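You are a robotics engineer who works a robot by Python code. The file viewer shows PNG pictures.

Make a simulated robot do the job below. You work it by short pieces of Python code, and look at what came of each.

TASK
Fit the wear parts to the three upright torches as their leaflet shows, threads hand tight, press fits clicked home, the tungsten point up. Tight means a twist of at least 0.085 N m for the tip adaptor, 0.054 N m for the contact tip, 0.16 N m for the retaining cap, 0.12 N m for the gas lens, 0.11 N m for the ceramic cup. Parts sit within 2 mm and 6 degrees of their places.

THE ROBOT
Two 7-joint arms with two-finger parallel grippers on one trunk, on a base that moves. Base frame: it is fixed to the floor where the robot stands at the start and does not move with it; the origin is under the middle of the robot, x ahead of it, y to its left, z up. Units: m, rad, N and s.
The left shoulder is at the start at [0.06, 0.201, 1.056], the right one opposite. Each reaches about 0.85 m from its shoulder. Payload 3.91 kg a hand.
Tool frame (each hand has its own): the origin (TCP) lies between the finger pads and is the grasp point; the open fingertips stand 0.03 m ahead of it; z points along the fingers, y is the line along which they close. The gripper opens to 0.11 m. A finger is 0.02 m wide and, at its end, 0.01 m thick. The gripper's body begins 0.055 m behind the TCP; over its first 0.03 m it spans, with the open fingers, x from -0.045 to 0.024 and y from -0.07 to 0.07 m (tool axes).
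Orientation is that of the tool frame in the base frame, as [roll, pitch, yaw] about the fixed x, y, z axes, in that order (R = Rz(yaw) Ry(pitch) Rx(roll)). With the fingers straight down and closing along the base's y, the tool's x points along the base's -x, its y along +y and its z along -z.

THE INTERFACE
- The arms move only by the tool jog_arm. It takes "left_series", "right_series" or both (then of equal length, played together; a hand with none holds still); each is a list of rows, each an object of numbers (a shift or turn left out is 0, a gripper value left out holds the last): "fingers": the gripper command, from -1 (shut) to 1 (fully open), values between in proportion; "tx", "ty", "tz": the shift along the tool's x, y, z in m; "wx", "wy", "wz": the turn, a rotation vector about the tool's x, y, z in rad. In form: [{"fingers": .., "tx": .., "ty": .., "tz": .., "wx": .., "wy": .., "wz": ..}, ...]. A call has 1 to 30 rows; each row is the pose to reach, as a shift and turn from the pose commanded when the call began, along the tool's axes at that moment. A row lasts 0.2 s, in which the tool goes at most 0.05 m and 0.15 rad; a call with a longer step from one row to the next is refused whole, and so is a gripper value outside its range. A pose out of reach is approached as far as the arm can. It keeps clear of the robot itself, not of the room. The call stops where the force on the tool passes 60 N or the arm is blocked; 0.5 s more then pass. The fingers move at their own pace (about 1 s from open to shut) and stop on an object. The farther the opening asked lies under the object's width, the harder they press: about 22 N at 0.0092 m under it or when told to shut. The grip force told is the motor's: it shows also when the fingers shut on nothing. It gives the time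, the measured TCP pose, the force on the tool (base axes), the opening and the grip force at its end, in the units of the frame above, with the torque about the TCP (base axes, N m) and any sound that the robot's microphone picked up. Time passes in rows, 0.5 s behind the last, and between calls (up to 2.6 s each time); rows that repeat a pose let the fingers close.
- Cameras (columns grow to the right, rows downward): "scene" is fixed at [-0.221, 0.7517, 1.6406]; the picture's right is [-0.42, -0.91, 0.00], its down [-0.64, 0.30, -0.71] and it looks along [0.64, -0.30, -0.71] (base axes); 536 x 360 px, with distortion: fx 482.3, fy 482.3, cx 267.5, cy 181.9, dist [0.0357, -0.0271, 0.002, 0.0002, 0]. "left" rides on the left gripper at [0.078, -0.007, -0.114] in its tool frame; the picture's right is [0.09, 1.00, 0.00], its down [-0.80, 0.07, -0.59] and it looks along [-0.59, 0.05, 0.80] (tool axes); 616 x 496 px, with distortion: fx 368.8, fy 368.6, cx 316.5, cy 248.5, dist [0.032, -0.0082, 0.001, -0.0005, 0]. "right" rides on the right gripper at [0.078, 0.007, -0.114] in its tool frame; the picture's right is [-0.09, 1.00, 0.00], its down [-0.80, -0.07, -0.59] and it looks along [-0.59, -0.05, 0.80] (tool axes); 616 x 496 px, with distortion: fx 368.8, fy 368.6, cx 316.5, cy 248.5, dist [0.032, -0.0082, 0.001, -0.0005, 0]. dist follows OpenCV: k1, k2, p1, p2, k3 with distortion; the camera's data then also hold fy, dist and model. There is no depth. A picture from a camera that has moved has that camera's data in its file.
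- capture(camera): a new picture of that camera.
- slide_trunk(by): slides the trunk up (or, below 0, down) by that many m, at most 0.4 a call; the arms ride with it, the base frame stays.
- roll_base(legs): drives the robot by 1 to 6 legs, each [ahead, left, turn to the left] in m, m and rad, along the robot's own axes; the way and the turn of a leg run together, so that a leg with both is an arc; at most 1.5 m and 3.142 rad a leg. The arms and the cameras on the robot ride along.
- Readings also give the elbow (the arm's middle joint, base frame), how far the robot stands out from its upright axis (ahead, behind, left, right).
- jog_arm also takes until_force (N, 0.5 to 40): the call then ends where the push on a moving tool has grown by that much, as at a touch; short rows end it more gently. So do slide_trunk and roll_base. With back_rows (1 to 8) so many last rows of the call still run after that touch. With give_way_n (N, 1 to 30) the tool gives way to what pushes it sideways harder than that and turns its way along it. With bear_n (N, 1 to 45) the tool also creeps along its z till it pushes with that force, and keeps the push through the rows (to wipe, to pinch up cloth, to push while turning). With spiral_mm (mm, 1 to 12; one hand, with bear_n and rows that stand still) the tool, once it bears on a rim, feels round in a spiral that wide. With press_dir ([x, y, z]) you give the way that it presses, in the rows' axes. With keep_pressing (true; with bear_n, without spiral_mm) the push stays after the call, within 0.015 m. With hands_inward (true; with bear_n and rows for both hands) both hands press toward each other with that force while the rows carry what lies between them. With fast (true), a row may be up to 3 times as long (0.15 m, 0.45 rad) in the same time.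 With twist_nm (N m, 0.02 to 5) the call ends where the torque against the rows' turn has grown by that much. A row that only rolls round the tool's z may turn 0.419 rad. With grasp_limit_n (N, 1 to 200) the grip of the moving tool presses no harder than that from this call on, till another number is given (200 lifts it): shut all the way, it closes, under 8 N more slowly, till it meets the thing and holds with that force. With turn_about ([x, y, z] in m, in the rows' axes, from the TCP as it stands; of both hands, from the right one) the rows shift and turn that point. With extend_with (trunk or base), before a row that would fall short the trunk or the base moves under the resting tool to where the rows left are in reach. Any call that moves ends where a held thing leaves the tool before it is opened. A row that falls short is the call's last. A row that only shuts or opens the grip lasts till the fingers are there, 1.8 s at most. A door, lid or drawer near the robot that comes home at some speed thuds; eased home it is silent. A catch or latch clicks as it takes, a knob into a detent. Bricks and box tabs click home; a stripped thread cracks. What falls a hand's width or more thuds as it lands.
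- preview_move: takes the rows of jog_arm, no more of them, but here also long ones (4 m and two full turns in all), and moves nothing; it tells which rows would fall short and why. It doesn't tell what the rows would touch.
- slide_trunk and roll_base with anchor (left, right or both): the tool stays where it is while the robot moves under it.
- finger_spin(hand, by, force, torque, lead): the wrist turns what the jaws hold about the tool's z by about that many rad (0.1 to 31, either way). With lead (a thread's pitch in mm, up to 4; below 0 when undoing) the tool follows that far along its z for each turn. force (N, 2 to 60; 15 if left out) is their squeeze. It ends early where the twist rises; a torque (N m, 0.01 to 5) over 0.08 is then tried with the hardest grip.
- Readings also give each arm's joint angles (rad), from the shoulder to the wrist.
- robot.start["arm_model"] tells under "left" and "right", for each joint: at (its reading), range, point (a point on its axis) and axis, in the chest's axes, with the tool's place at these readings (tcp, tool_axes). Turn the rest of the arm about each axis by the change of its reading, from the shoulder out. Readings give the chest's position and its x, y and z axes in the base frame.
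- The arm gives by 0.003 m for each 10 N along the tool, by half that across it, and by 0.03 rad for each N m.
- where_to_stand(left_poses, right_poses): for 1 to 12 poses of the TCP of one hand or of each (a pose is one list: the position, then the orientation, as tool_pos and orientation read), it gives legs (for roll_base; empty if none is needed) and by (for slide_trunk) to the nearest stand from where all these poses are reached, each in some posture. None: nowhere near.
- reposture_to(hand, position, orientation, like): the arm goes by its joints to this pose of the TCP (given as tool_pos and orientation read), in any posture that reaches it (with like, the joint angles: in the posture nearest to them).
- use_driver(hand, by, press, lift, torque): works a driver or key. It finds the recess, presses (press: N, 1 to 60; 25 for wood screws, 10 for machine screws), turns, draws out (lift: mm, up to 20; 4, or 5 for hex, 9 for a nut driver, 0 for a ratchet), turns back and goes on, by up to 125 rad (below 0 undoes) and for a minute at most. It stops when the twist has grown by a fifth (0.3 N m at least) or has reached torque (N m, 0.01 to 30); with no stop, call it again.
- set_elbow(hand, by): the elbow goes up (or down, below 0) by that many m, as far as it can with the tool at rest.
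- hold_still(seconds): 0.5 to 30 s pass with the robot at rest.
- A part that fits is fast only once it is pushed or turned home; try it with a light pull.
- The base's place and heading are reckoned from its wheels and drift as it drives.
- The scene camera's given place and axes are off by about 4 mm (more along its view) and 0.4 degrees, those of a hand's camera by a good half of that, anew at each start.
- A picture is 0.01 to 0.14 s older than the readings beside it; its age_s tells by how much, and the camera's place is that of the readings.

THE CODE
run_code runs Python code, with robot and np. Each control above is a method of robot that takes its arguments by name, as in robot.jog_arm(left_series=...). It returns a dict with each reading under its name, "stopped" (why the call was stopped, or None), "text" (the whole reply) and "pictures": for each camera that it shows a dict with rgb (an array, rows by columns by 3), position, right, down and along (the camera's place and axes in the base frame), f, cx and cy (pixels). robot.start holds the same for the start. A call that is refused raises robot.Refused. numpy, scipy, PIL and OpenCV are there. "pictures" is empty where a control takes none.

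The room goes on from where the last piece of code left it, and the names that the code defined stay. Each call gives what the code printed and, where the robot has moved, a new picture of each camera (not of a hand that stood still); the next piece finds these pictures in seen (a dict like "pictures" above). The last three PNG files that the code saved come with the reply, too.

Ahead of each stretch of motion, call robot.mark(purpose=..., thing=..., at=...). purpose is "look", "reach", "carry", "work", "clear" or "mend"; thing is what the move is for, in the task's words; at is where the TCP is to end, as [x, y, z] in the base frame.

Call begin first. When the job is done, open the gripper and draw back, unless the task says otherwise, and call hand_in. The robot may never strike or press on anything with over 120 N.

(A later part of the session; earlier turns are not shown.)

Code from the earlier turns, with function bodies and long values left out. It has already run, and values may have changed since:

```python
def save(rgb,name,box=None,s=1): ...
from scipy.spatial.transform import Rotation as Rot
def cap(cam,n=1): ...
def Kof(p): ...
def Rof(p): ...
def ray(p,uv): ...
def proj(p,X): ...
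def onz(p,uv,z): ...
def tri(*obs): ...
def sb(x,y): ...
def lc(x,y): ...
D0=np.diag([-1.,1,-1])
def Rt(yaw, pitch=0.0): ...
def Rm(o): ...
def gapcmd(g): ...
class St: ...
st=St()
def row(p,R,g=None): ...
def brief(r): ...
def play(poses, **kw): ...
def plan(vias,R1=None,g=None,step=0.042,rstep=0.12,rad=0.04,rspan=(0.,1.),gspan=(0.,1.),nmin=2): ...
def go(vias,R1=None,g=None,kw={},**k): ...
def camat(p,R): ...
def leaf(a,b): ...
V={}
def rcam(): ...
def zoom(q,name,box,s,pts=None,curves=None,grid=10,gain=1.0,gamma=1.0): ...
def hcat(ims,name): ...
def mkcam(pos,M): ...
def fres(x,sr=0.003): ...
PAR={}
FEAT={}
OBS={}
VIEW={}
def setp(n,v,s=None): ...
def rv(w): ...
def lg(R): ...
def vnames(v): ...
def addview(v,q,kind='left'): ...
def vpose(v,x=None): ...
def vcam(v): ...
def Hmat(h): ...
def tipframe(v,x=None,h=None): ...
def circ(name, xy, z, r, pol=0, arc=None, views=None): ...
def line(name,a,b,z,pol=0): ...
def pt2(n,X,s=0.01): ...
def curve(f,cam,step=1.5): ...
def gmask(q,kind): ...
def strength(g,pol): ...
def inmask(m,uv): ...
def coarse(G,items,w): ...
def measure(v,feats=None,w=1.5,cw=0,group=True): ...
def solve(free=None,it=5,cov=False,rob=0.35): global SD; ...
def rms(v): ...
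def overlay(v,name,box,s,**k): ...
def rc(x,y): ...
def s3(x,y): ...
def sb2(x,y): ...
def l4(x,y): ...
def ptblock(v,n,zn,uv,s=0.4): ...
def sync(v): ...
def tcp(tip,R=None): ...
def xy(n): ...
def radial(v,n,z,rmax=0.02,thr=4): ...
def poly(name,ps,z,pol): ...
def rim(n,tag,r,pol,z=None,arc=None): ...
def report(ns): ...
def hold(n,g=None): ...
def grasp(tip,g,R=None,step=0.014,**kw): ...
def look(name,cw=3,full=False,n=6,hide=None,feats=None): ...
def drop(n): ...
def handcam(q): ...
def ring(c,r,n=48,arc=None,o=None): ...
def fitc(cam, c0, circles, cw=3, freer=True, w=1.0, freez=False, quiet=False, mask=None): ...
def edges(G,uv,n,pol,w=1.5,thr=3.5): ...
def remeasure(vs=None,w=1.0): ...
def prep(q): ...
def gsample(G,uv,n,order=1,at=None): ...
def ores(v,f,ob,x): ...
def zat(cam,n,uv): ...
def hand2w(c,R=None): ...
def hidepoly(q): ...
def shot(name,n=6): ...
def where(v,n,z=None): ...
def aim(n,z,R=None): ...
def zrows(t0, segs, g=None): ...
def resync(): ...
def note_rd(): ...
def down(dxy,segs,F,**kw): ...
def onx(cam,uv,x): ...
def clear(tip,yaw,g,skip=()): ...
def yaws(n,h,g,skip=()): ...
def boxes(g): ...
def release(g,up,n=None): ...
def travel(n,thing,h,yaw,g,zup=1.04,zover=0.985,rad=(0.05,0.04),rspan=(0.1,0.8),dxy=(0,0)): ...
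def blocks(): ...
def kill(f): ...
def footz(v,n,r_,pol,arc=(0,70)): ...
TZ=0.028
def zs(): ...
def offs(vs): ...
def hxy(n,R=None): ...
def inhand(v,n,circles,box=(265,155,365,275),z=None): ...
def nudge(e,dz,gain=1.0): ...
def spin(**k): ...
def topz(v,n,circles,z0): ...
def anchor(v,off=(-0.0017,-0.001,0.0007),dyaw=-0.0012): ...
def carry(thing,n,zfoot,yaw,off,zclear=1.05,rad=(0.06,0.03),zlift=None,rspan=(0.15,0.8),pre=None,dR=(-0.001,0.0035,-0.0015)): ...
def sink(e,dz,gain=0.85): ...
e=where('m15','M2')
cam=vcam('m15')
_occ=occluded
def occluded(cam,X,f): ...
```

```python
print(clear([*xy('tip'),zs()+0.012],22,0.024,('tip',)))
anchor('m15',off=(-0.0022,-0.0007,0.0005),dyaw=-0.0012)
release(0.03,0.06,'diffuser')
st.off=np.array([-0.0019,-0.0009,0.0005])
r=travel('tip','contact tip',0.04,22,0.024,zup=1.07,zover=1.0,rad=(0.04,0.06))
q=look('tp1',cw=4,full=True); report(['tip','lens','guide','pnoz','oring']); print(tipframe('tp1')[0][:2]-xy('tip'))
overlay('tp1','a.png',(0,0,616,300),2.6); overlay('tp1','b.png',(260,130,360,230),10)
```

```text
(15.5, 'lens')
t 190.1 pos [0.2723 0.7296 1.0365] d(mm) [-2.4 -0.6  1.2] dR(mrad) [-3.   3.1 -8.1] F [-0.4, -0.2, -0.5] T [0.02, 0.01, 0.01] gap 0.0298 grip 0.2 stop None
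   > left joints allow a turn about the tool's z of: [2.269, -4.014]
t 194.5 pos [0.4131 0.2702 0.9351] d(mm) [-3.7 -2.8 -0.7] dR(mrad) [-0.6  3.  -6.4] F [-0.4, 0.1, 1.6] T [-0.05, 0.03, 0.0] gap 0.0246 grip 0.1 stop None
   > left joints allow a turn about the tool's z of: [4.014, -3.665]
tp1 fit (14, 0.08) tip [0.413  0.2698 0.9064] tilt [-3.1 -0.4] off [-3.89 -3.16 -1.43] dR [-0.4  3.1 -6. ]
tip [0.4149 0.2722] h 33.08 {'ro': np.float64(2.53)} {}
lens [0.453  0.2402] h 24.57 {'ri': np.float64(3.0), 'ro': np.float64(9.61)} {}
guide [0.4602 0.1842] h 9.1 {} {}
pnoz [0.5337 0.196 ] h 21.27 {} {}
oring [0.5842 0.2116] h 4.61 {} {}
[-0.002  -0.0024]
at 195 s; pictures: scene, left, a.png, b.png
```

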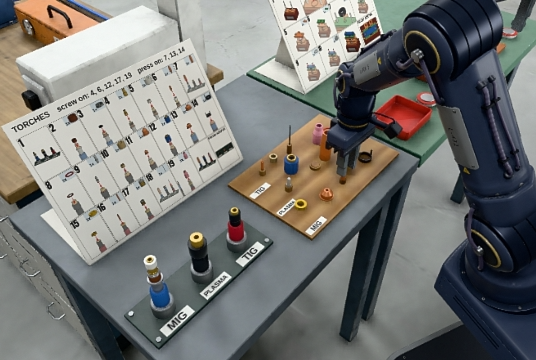

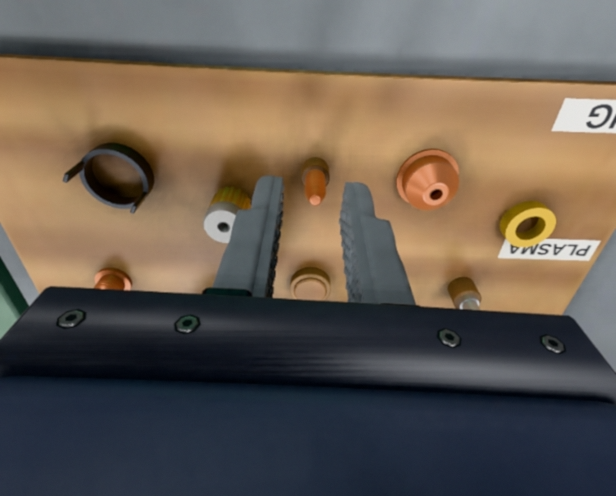

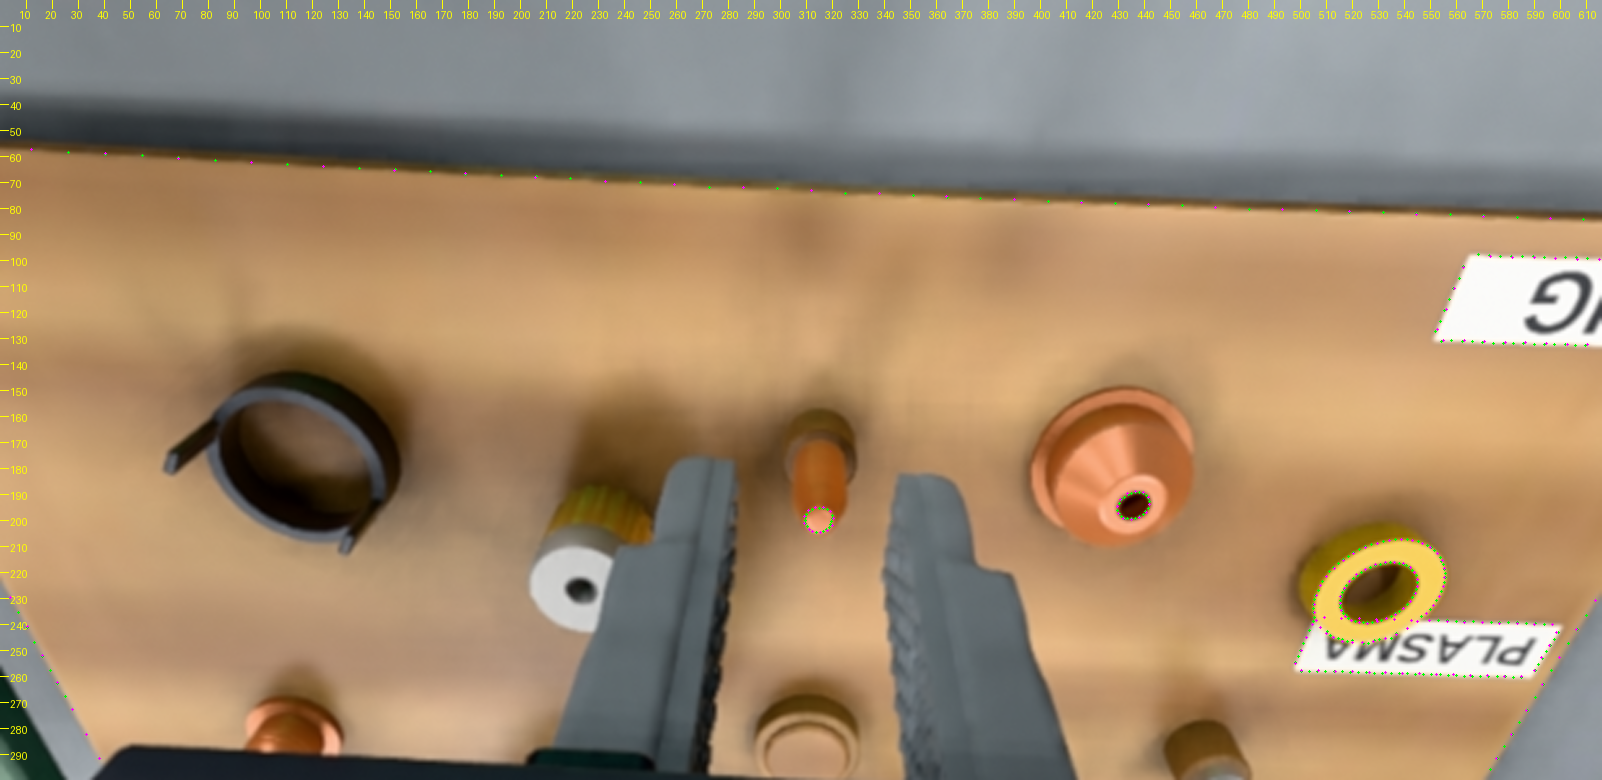

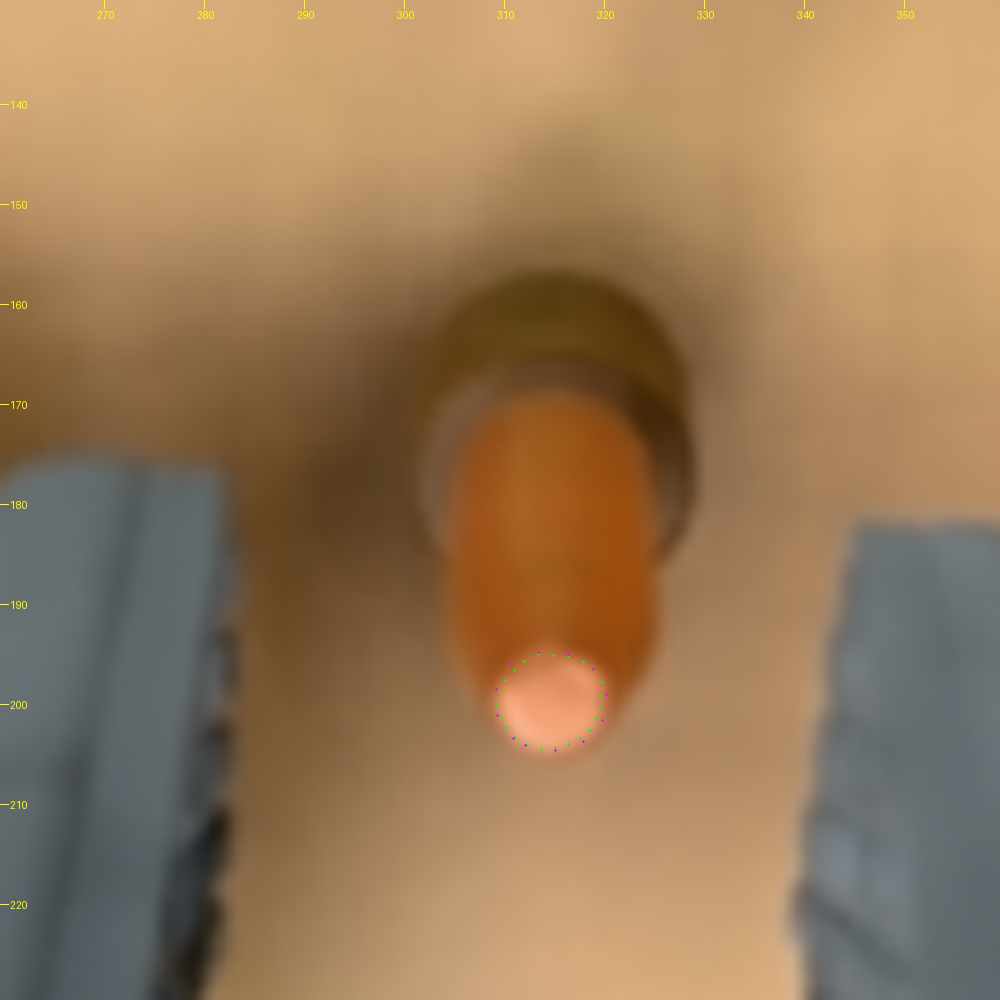

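```python
st.dl=np.array([0.0043,0,0]); st.R=rv([0,0,-0.0055])@st.R; anchor('tp1',off=(-0.0019,-0.0009,0.0005),dyaw=lg(tipframe('tp1')[1]@st.R.T)[2])
def row(p,R,g=None):
    t=(rv(st.dl)@st.R).T@(np.array(p)-st.p); w=Rot.from_matrix(st.R.T@R).as_rotvec()
    d=dict(tx=float(t[0]),ty=float(t[1]),tz=float(t[2]),wx=float(w[0]),wy=float(w[1]),wz=float(w[2]))
    if g is not None: d['fingers']=gapcmd(g)
    return d
def approach(n,h,name,tol=0.0005,g=None,gain=0.8,zt=0.001):
    # down to the grip height; then a last look, and close (with a small trim if needed)
    tip=np.r_[hxy(n),zs()+h]; t=tcp(tip); dz=st.p[2]-t[2]
    r=go([t+[0,0,dz*0.55],t],rad=0.004,step=0.011)
    look(name,cw=3); e=tipframe(name)[0]-tip; print('  off by',np.round(e*1e3,2))
    if g is None: return e
    ps=[]; t=st.p.copy()
    if np.linalg.norm(e[:2])>tol or abs(e[2])>zt: t=st.p-e*gain; ps=[(t,st.R,None)]
    play(ps+[(t,st.R,g)]); return e
robot.mark(purpose='reach',thing='contact tip',at=tcp([*xy('tip'),zs()+0.0125]).tolist())
e=approach('tip',0.0125,'tp2',g=0.0)
drop('tip'); q=look('tp3',cw=3); p,R=tipframe('tp3'); print('tip over tray',p[2]-zs())
TIP=[(0,0.0025,1,None)]
c=inhand('tp3','tip',TIP,box=(270,150,360,250))
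```

```text
t 195.8 pos [0.4141 0.2732 0.9102] d(mm) [-2.8  0.3  1.1] dR(mrad) [-0.6  3.  -0.9] F [-0.1, -0.2, -1.5] T [-0.03, 0.0, 0.0] gap 0.0246 grip 0.1 stop None
   > left joints allow a turn about the tool's z of: [4.014, -3.665]
tp2 fit (10, 0.089) tip [0.4142 0.2732 0.8818] tilt [-3.1 -0.2] off [-2.73  0.28  0.71] dR [-0.2  3.1 -0. ]
  off by [-0.83  1.18  0.21]
t 196.6 pos [0.4146 0.2728 0.9103] d(mm) [-3.   0.8  1.4] dR(mrad) [-0.6  3.  -0.9] F [-0.8, -0.6, -0.2] T [0.0, -0.02, 0.0] gap 0.0087 grip 22.3 stop None
   > left joints allow a turn about the tool's z of: [4.014, -3.665]
tp3 fit (11, 0.084) tip [0.4148 0.2727 0.8819] tilt [-4.4 -0.8] off [-2.76  0.76  0.96] dR [-0.8  4.4 -0.4]
tip over tray 0.012786730785679823
  expected [-0.17 -0.52 19.59]
  circle at [-0.3  -0.07 19.59] r [2.37] n [18] med mm 0.106
at 197 s; pictures: scene, left, a.png
```

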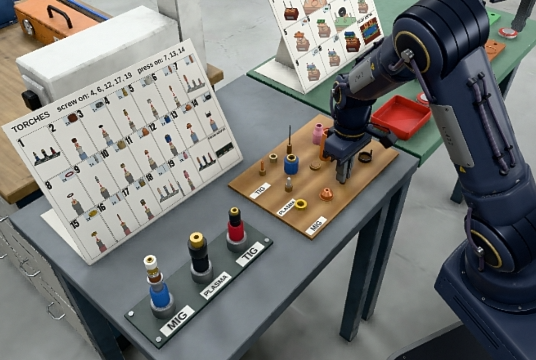

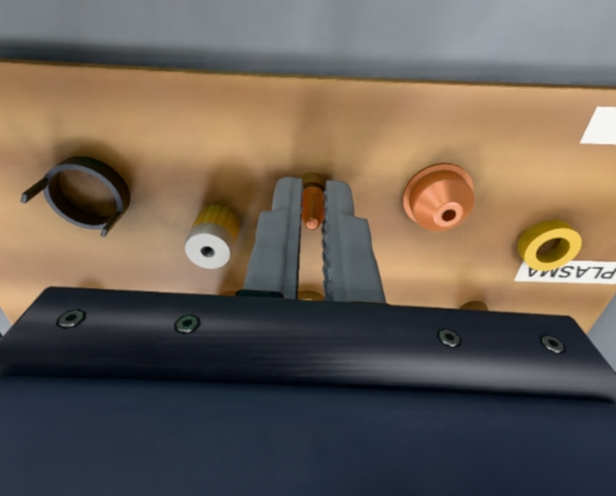

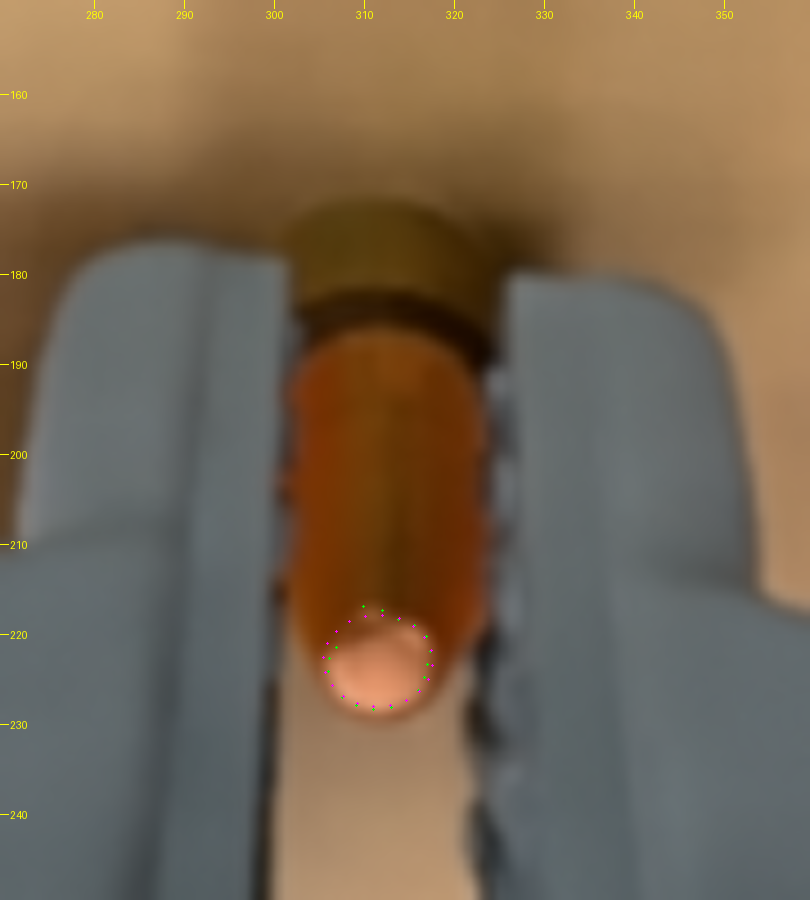

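```python
st.held=(np.array([-0.0002,0.0,-0.0128]),[(0,0.009,0.0032),(0.009,0.033,0.005)])
r=carry('contact tip','M2',PAR['M2.z']+0.008,22,(-2.7,-0.3,0.7),zclear=1.065,zlift=1.06)
q=look('m16',cw=4,full=True); e=where('m16','M2'); report(['MIG','M2'])
hcam=handcam(q); c,rs=fitc(hcam,[-0.0002,0,0.0196],TIP)
b=st.held[0]
cam=vcam('m16'); zoom(cam,'b.png',(270,130,360,240),11,curves=[proj(cam,ring(np.r_[xy('M2'),PAR['M2.z']],0.0035)[0]),proj(hcam,ring(b,0.003,24)[0]),proj(hcam,ring(b+[0,0,.009],0.0048,24)[0])])
```

```text
t 201.4 pos [0.2738 0.7324 1.0661] d(mm) [-2.9  2.2  2.2] dR(mrad) [-0.6  3.  -6.4] F [-0.1, 0.2, -0.3] T [0.04, -0.02, 0.0] gap 0.0087 grip 21.8 stop None
   > left joints allow a turn about the tool's z of: [2.269, -4.014]
m16 fit (16, 0.073) tip [0.2736 0.732  1.0378] tilt [-4.1 -0.7] off [-3.11  1.74  1.86] dR [-0.7  4.1 -5.5]
  part foot from M2 [-0.42  2.05  9.15]
MIG [0.2738 0.7295] h 128.7 {'rs': np.float64(2.93), 'rn': np.float64(7.2), 'rf': np.float64(13.31), 'rnb': np.float64(7.62)} {'zn': np.float64(118.24), 'zf': np.float64(96.81)}
M2 [0.2737 0.7298] h 147.44 {'ri': np.float64(3.53), 'ro': np.float64(5.12)} {}
  circle at [-0.28  0.05 19.6 ] r [2.26] n [19] med mm 0.079
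at 201 s; pictures: scene, left, b.png
```

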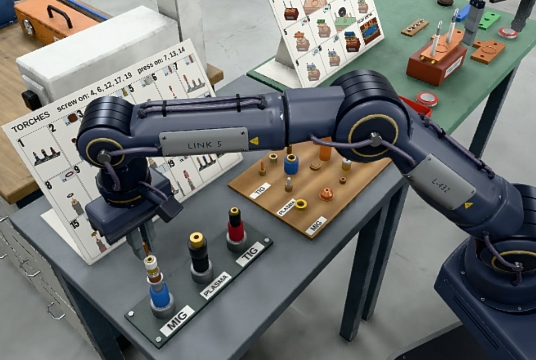

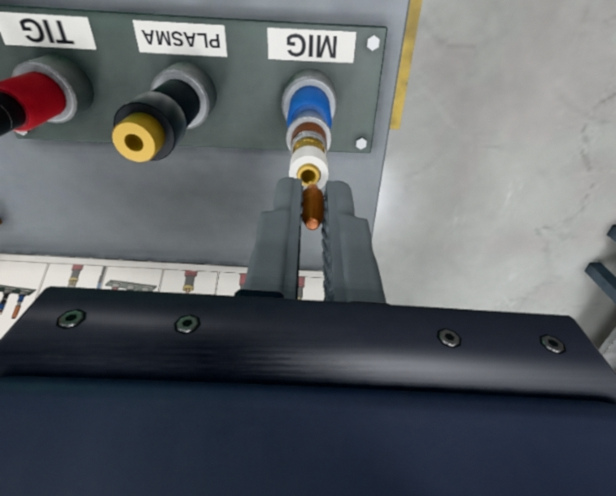

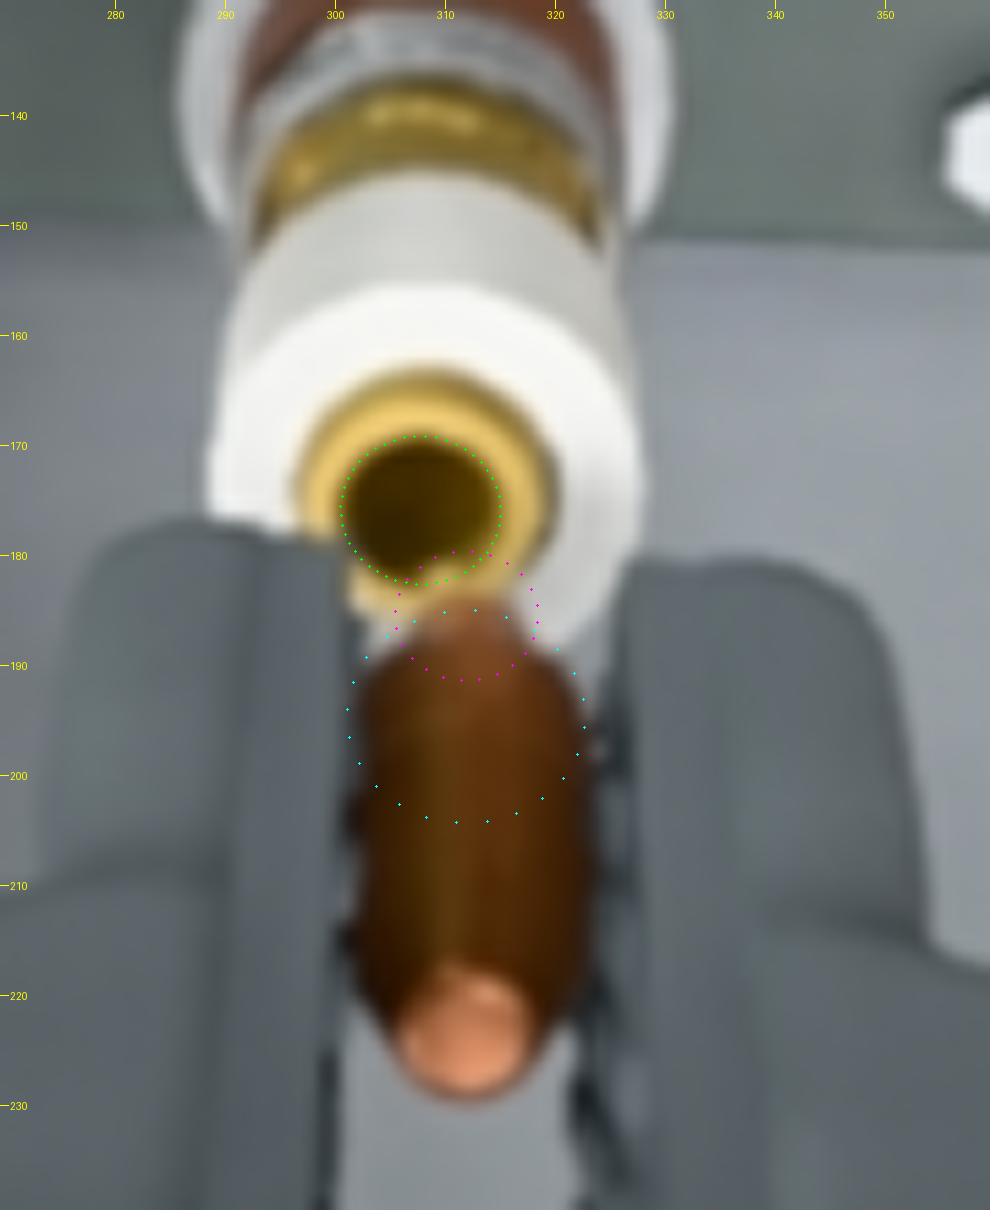

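```python
st.held=(np.array([-0.0002,0.0001,-0.0108]),[(0,0.007,0.003),(0.007,0.031,0.005)])
e=where('m16','M2'); r=sink(e,e[2]-0.0028)
q=look('m17',cw=3); e=where('m17','M2')
cam=vcam('m17'); zoom(cam,'b.png',(270,130,360,240),9)
```

```text
part foot from M2 [-0.45  2.15 11.15]
t 202.5 pos [0.2737 0.7308 1.0589] d(mm) [-3.3  2.4  3.4] dR(mrad) [-2.4  4.4 -6.4] F [-0.4, 0.2, -0.6] T [-0.01, 0.03, -0.02] gap 0.0087 grip 21.8 stop None
   > left joints allow a turn about the tool's z of: [2.269, -4.014]
m17 fit (14, 0.077) tip [0.2738 0.7297 1.0286] tilt [-4.7 -1.8] off [-3.23  1.34  1.05] dR [-1.8  4.7 -5.5]
  part foot from M2 [-0.19 -0.09  1.99]
at 203 s; pictures: scene, left, b.png
```

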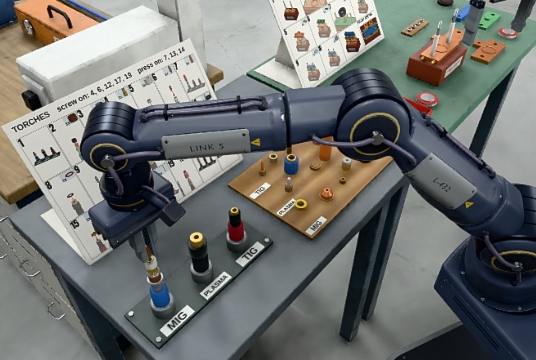

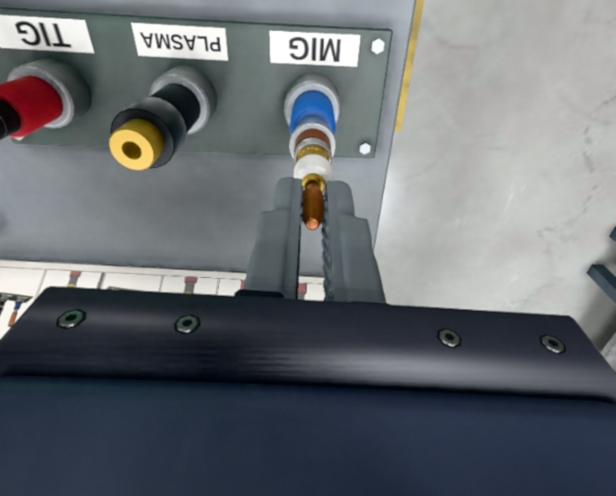

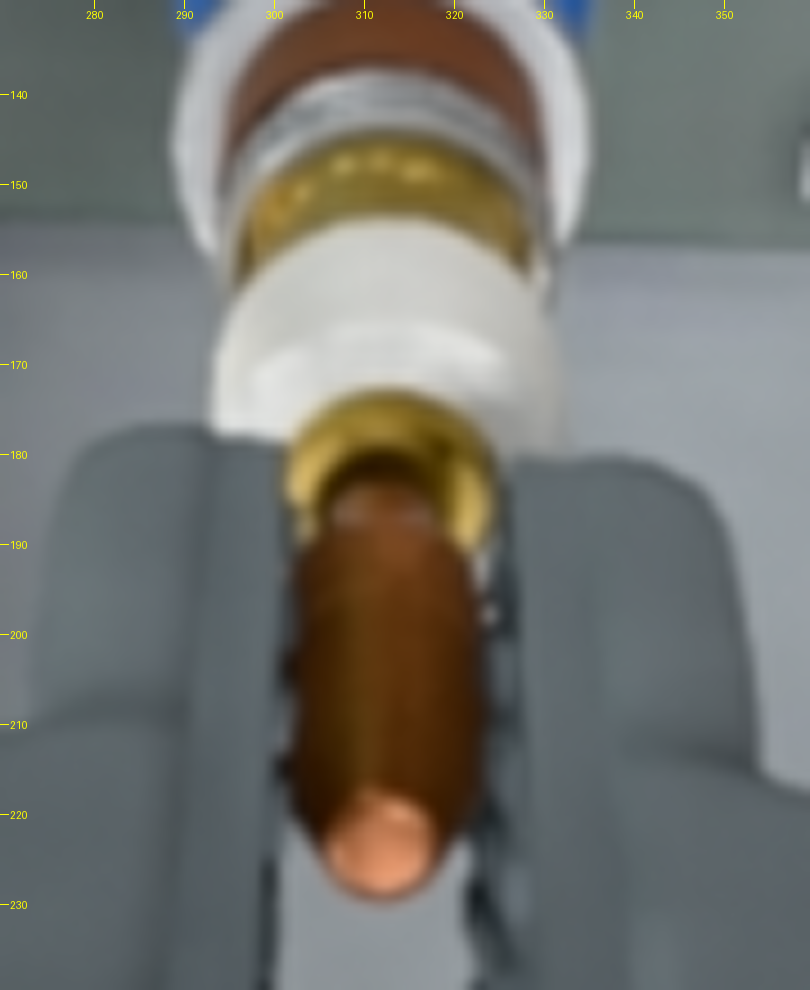

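```python
r=down([0.0001,0],[(0.009,.001)],3.5)
q=look('m18',cw=3); e=where('m18','M2')
hcam=handcam(q); c,rs=fitc(hcam,[-0.0002,0,0.0196],TIP)
cam=vcam('m18'); zoom(cam,'b.png',(270,130,360,240),9)
```

```text
t 204.5 pos [0.2735 0.7304 1.0529] d(mm) [-3.5  2.  -2.6] dR(mrad) [ 1.3  3.7 -6.4] F [-0.9, 2.3, 0.1] T [0.03, 0.02, 0.04] gap 0.0087 grip 21.7 stop stopped in row 8 (left hand): the force on the tool changed by as much as was asked; the commanded pose now lies on the row's line, as far along as the tool got
   > left joints allow a turn about the tool's z of: [2.269, -4.014]
   > stopped in row 8 (left hand): the force on the tool changed by as much as was asked; the commanded pose now lies on the row's line, as far along as the tool got
m18 fit (14, 0.079) tip [0.2738 0.7297 1.0242] tilt [-4.1  1.4] off [-3.37  1.28  2.64] dR [ 1.4  4.1 -5.1]
  part foot from M2 [-0.23 -0.12 -2.42]
  circle at [-0.43  0.05 19.6 ] r [2.23] n [20] med mm 0.072
at 205 s; pictures: scene, left, b.png
```

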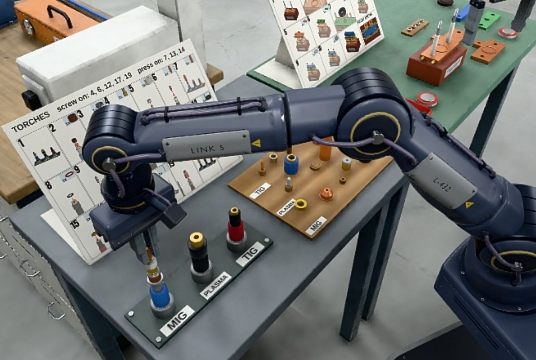

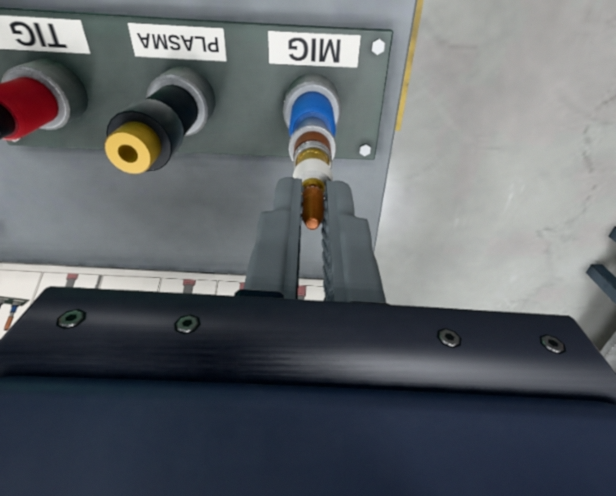

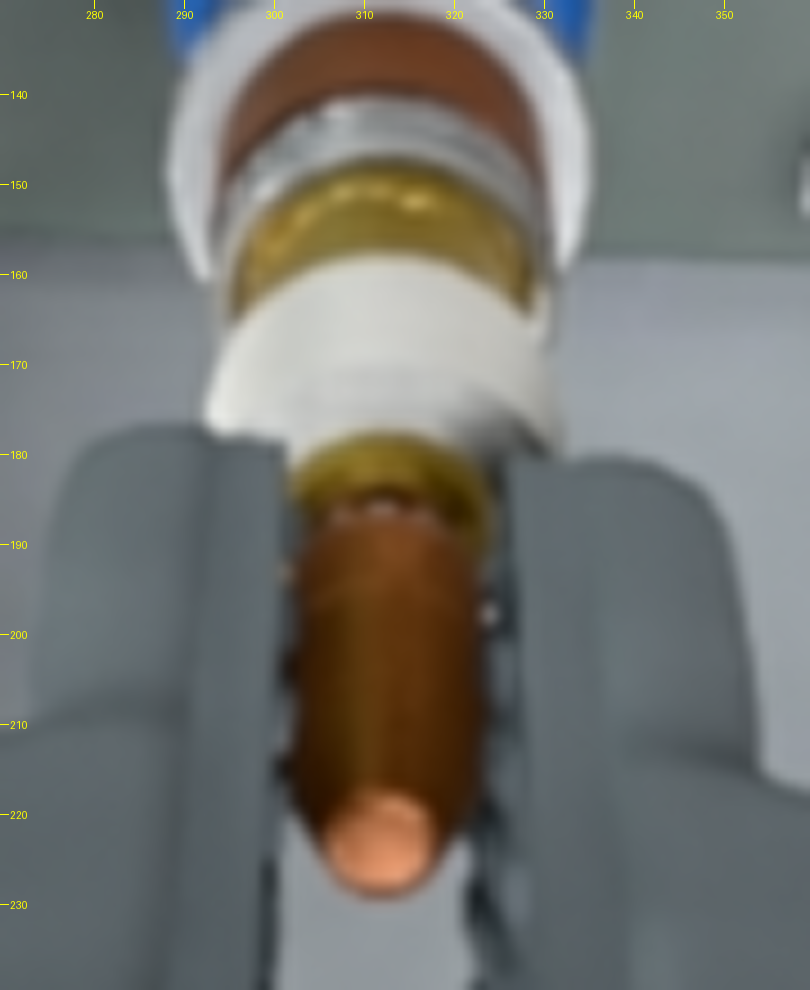

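```python
robot.mark(purpose='work',thing='contact tip',at=(st.p-[0,0,0.0046]).tolist())
def startthread(ang,pitch,extra=0.0003,tw=0.08):
    n=int(np.ceil(ang/0.36)); p0,R0_=st.p.copy(),st.R.copy()
    ps=[(p0-[0,0,extra+pitch*ang*(i+1)/n/6.283],R0_@rv([0,0,ang*(i+1)/n]),None) for i in range(n)]
    return play(ps,twist_nm=tw)
r=startthread(1.9,0.001)
q=look('m19',cw=3); e=where('m19','M2')
```

```text
t 206.1 pos [0.2735 0.7302 1.0525] d(mm) [-3.6  1.8  3.6] dR(mrad) [ 1.6  6.7 -0.6] F [-4.0, 1.6, 2.9] T [0.01, 0.14, 0.01] gap 0.0087 grip 21.8 stop None
   > left joints allow a turn about the tool's z of: [0.349, -5.934]
m19 fit (7, 0.064) tip [0.2738 0.7297 1.0234] tilt [-5.7  3.3] off [-3.29  1.31  2.51] dR [ 3.3  5.7 -0.9]
  part foot from M2 [ 0.14  0.12 -3.15]
at 206 s; pictures: scene, left
```

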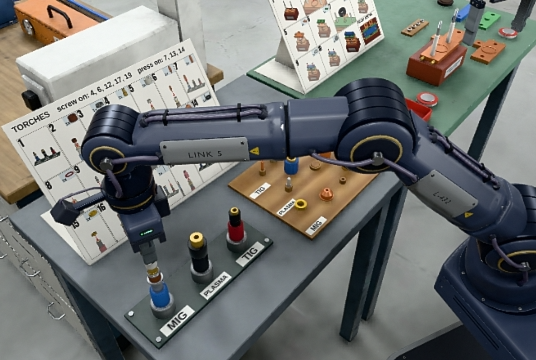

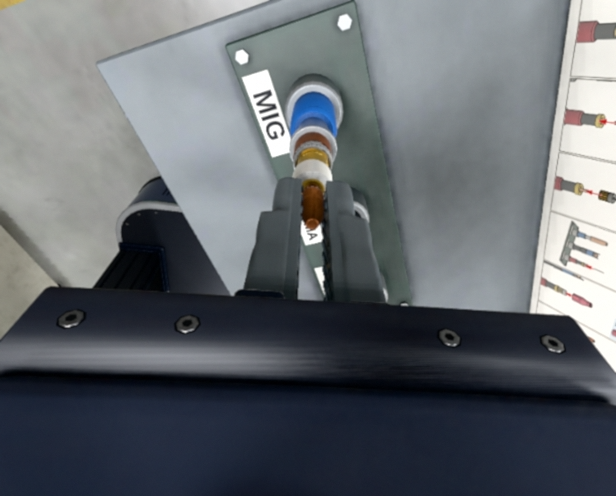

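```python
r=spin(by=31,force=15,torque=0.085,lead=1.0)
st.held=None
q=look('m20',cw=3)
z,cam=topz('m20','M2',TIP,PAR['M2.z']+0.0235+0.001); print('body foot over mouth',z-0.0234-PAR['M2.z'])
zoom(cam,'b.png',(270,130,360,240),9,curves=cam['dbg'])
```

```text
t 270.4 pos [0.2735 0.7306 1.0493] d(mm) [-3.6  2.2  3.6] dR(mrad) [-8.   1.4 -0. ] F [0.2, 0.2, 0.4] T [-0.04, 0.01, -0.01] gap 0.0159 grip 0.0 stop None
   > fingers rolled: 18.85
   > strokes: 7
moved [ 0.   0.4 -3.2] yaw now -88.26981420466265
m20 fit (9, 0.067) tip [0.2735 0.7297 1.0206] tilt [-1.2 -8.9] off [-3.62  1.35  2.81] dR [-8.9  1.2  1.9]
  circle at [ 275.42  728.78 1040.31] r [2.71] n [14] med mm 0.096
  top at 1.04218 side miss mm [1.54 0.19]
body foot over mouth 0.0029701580715046916
at 270 s; pictures: scene, left, b.png
```

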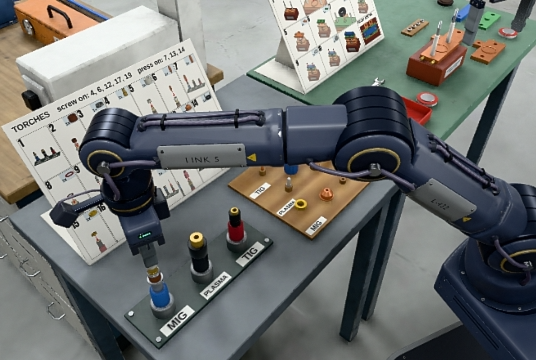

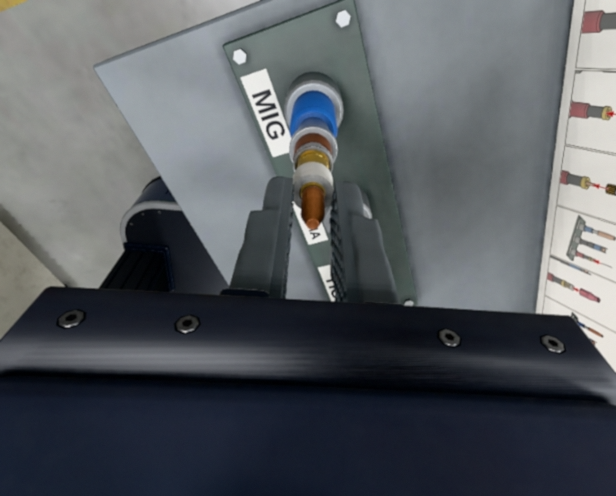

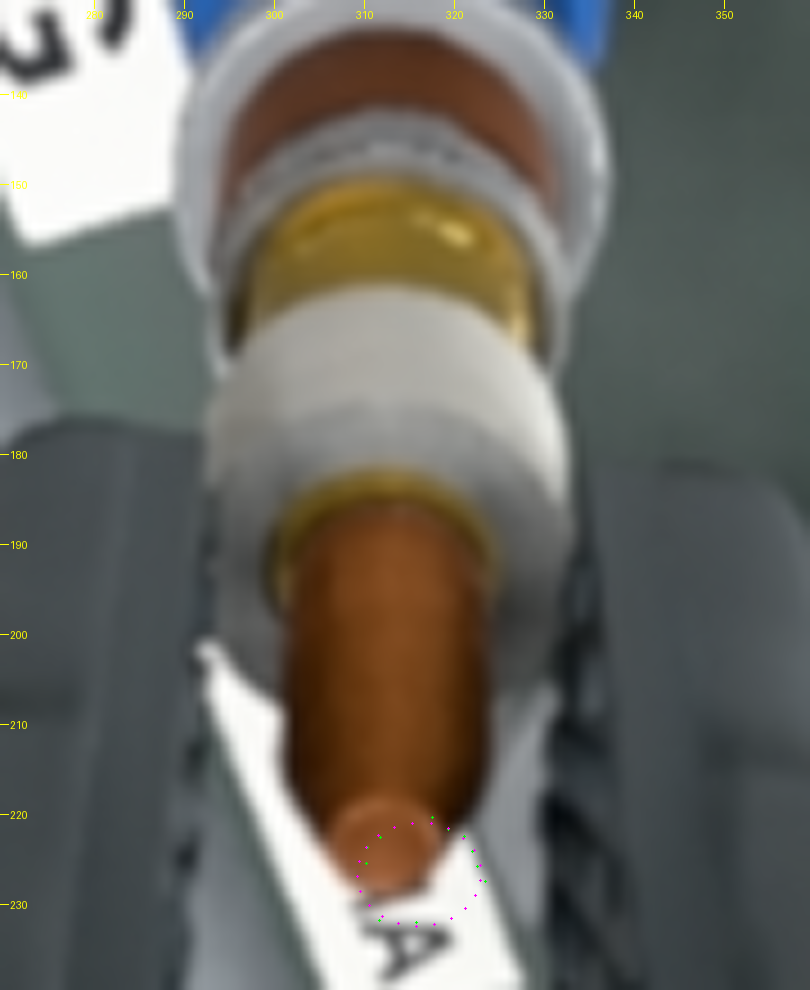

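```python
print(zat(cam,'M2',(312,223.3))[0]-0.0234-PAR['M2.z'])
r=spin(by=15,force=15,torque=0.085,lead=1.0)
q=look('m21',cw=3); cam=vcam('m21')
zoom(cam,'b.png',(270,130,360,240),9,curves=[proj(cam,ring(np.r_[xy('M2'),PAR['M2.z']+0.0234],0.0025,24)[0]),proj(cam,ring(np.r_[xy('M2'),PAR['M2.z']],0.0048,24)[0])])
```

```text
0.00047361819098190594
t 302.7 pos [0.2748 0.7287 1.0481] d(mm) [-2.3  0.3  3.6] dR(mrad) [-3.5 13.   0. ] F [0.2, -0.4, 0.4] T [0.01, -0.02, -0.03] gap 0.017 grip 0.1 stop it turns too hard, or the strokes slip, at about 0.08 N m
   > fingers rolled: 4.555
   > strokes: 4
   > stopped: it turns too hard, or the strokes slip, at about 0.08 N m
moved [ 1.3 -1.9 -1.2] yaw now -0.49242897901126675
m21 fit (18, 0.064) tip [0.2737 0.7296 1.0194] tilt [-14.   -3.9] off [-3.4   1.22  2.89] dR [-3.9 14.  -1.3]
at 303 s; pictures: scene, left, b.png
```

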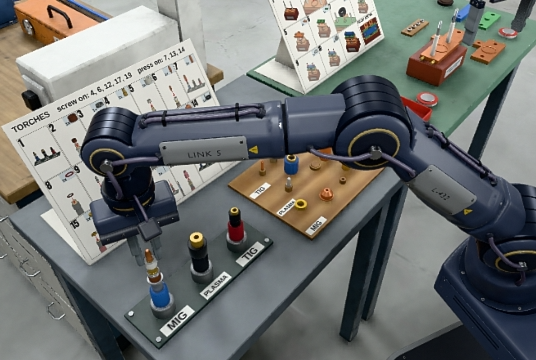

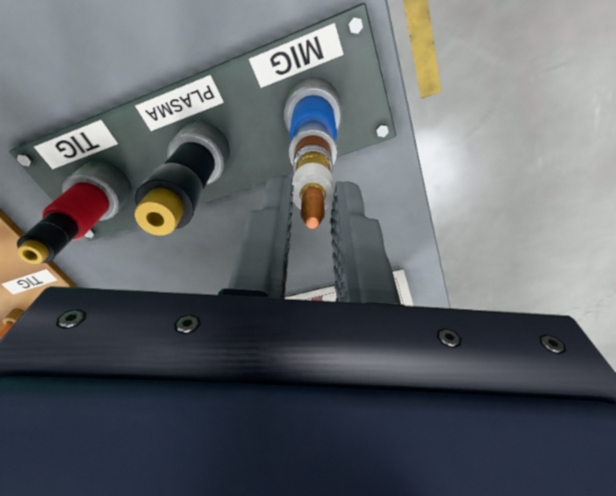

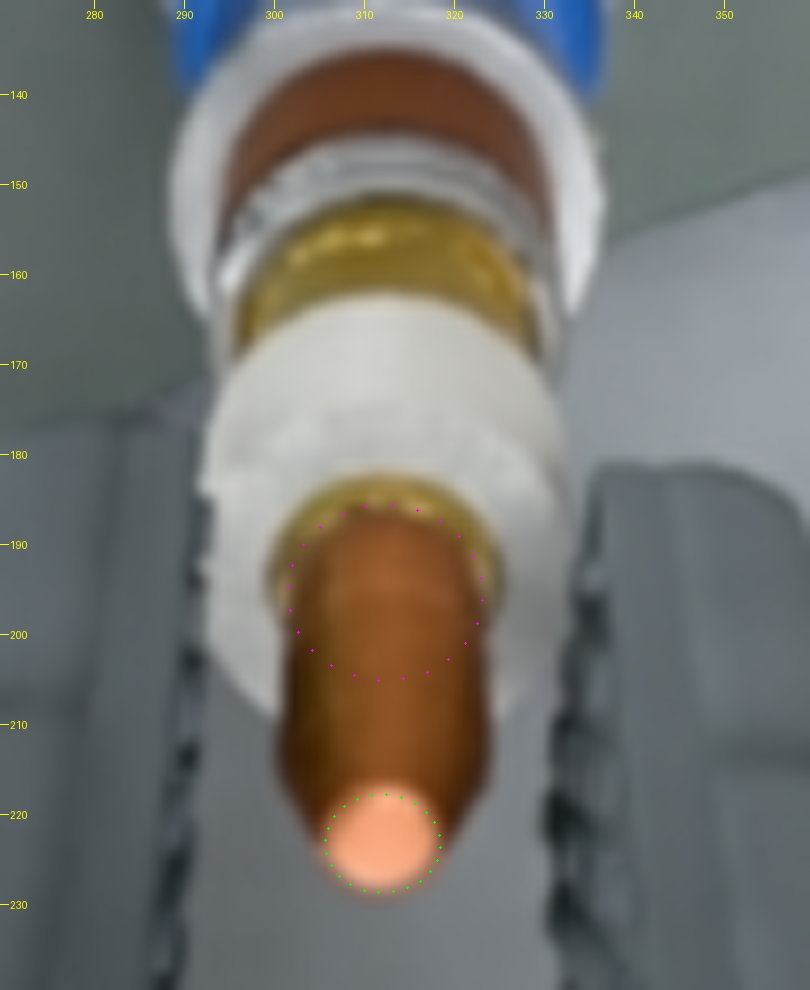

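```python
MIGTOP=PAR['M2.z']+0.0234
for f in ('M2_i','M2_o'): FEAT[f]['on']=False
def reanchor(v,off=(-0.0022,-0.0007,0.0006),typ=(-0.001,0.003,-0.001)):
    p,R=tipframe(v); st.R=rv(-np.array(typ))@R; st.dl=np.zeros(3); st.p=p-st.R[:,2]*TZ-np.array(off); VIEW[v]['q']['cmd']=(st.p.copy(),st.R.copy()); sync(v)
reanchor('m21',typ=(-0.0005,0.0015,0))
print(clear([*xy('noz'),zs()+0.033],0,0.04,('noz',)))
st.off=np.array([-0.0019,-0.0009,0.0005])
robot.mark(purpose='clear',thing='contact tip',at=(st.p+[0,0,0.05]).tolist())
r=travel('noz','gas nozzle',0.085,0,0.04,zup=1.09,zover=1.03,rad=(0.035,0.05))
q=look('nz1',cw=5,full=True); report(['noz','cup','pnoz','oring']); print(tipframe('nz1')[0][:2]-xy('noz'))
overlay('nz1','a.png',(0,0,616,300),2.6)
```

```text
(30.2, 'tung')
t 307.3 pos [0.5026 0.2669 0.9803] d(mm) [-4.6 -0.9 -0.6] dR(mrad) [ 2.6 -2.  -5.6] F [-0.9, -1.3, 0.3] T [-0.03, 0.04, 0.01] gap 0.0399 grip 0.1 stop None
   > left joints allow a turn about the tool's z of: [3.491, -3.665]
nz1 fit (18, 0.09) tip [0.5033 0.2675 0.9532] tilt [1.9 0.5] off [-3.88 -0.29  0.3 ] dR [ 0.6 -1.9 -6.6]
noz [0.505  0.2669] h 76.84 {'ri': np.float64(7.81), 'ro': np.float64(9.83)} {}
cup [0.5641 0.2545] h 52.07 {'ri': np.float64(4.87), 'ro': np.float64(6.97)} {}
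pnoz [0.5338 0.196 ] h 20.99 {} {}
oring [0.5844 0.2116] h 4.29 {} {}
[-0.0017  0.0006]
at 307 s; pictures: scene, left, a.png
```

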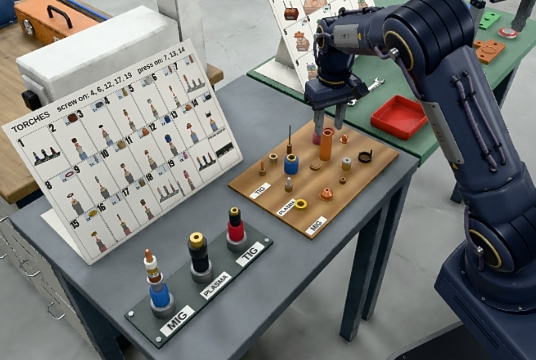

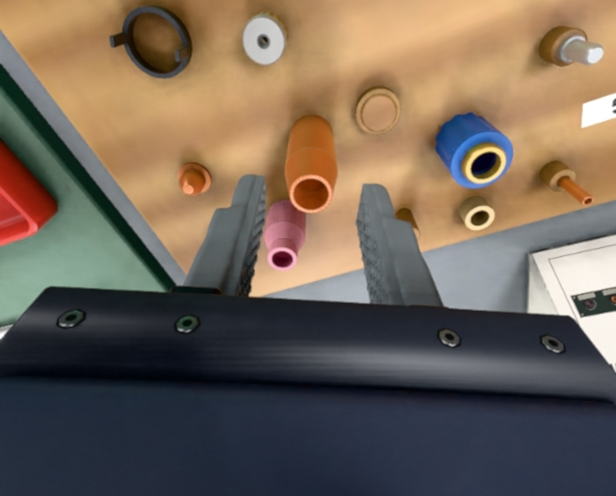

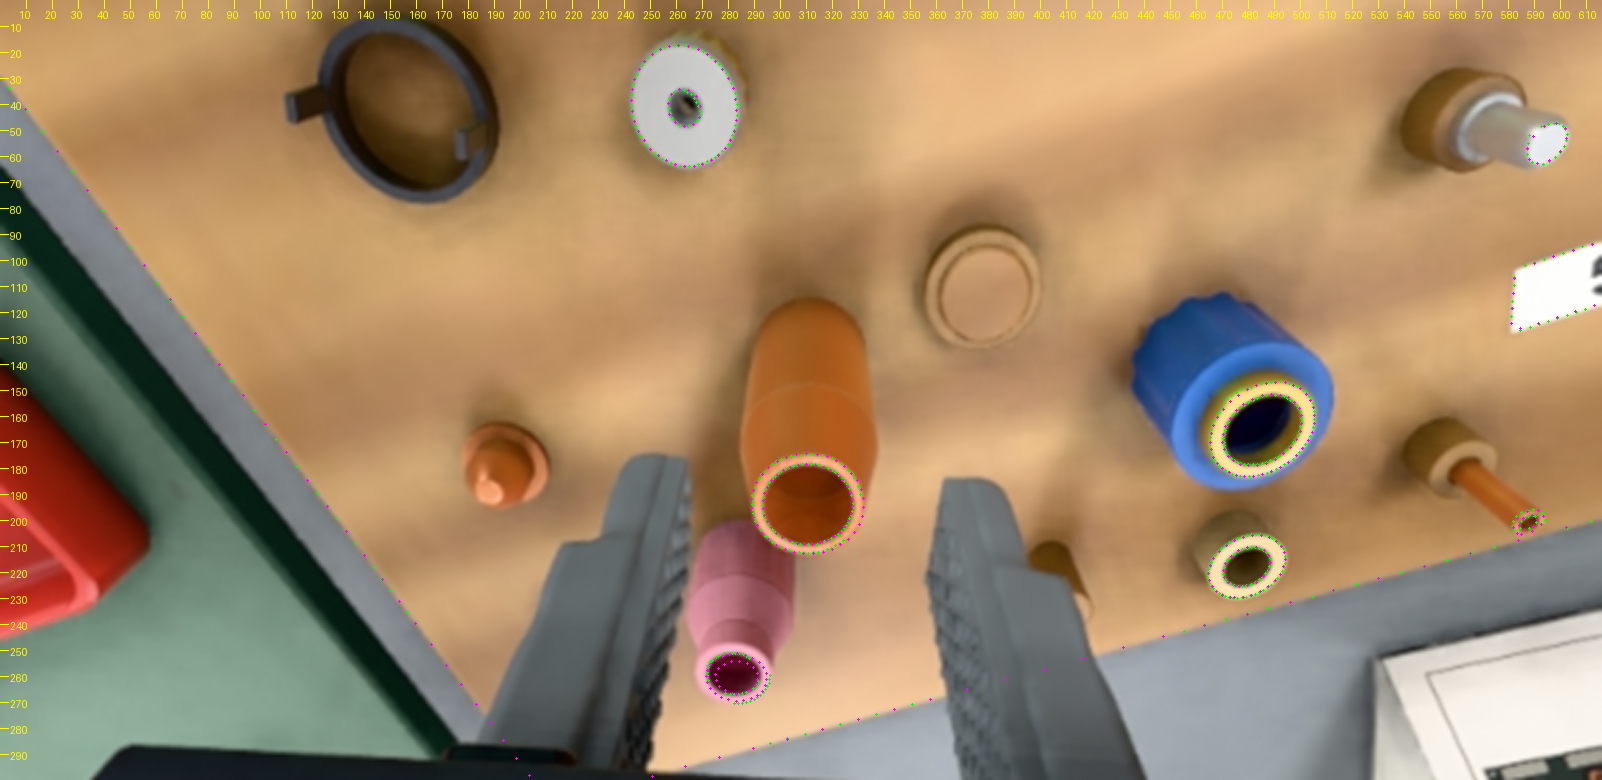

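```python
cam=vcam('nz1')
def rz(cam,n,uvnear,uvside):
    # radius from the side silhouette, then height of a circle whose near edge is at uvnear
    o,d=ray(cam,uvside); dd=d[:2]/np.linalg.norm(d[:2]); a=xy(n)-o[:2]; r_=abs(a[0]*dd[1]-a[1]*dd[0])
    o,d=ray(cam,uvnear); t=(np.linalg.norm(a)-r_)/np.linalg.norm(d[:2]); return r_*1e3,(o[2]+t*d[2]-zs())*1e3
print(rz(cam,'noz',(310.5,147),(337.5,170)),rz(cam,'noz',(310.5,114.3),(284.5,170)))
print(radial('nz1','cup',PAR['cup.z']))
kill('cup_i'); kill('cup_o')
robot.mark(purpose='reach',thing='gas nozzle',at=tcp([*xy('noz'),zs()+0.03]).tolist())
tip=[*hxy('noz'),zs()+0.030]; t=tcp(tip)
ps=plan([t+[0,0,0.04],t],rad=0.004,step=0.018)+[(t,st.R,None),(t,st.R,0.012)]
r=play(ps)
drop('noz'); q=look('nz2',cw=3); p,R=tipframe('nz2'); print('tip over tray',p[2]-zs())
NOZ=[(0,0.0078,-1,None),(0,0.0098,1,None)]
fitc(vcam('nz1'),[*xy('noz'),PAR['noz.z']],NOZ)
c=inhand('nz2','noz',NOZ,box=(260,130,370,300)); print('foot',D0@R.T@(np.r_[xy('noz'),zs()]-p))
```

```text
(np.float64(13.559442322573226), np.float64(53.90789306619392)) (np.float64(13.14132506193926), np.float64(0.8230594670473046))
[(np.float64(2.9), 4.8), (np.float64(3.5), 4.2), (np.float64(3.8), 4.2), (np.float64(5.3), 37.4), (np.float64(6.0), 29.6), (np.float64(6.7), 36.8), (np.float64(9.4), -5.7)]
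t 309.6 pos [0.5052 0.2652 0.9276] d(mm) [-3.7 -1.8  0.8] dR(mrad) [ 2.6 -0.  -5.6] F [1.0, -0.3, 0.5] T [0.01, 0.03, -0.02] gap 0.0265 grip 21.9 stop None
   > left joints allow a turn about the tool's z of: [3.491, -3.665]
nz2 fit (8, 0.082) tip [0.5049 0.2665 0.8981] tilt [-0.8  0.7] off [-4.   -0.49 -0.73] dR [ 0.7  0.8 -6.1]
tip over tray 0.028964505719010103
  circle at [504.99 266.88 945.23] r [7.9  9.69] n [63, 72] med mm 0.052
  expected [ 0.08  0.44 47.18]
  circle at [-0.03 -0.05 47.18] r [8.03 9.42] n [64, 68] med mm 0.087
foot [ 0.0001  0.0004 -0.029 ]
at 310 s; pictures: scene, left, a.png
```

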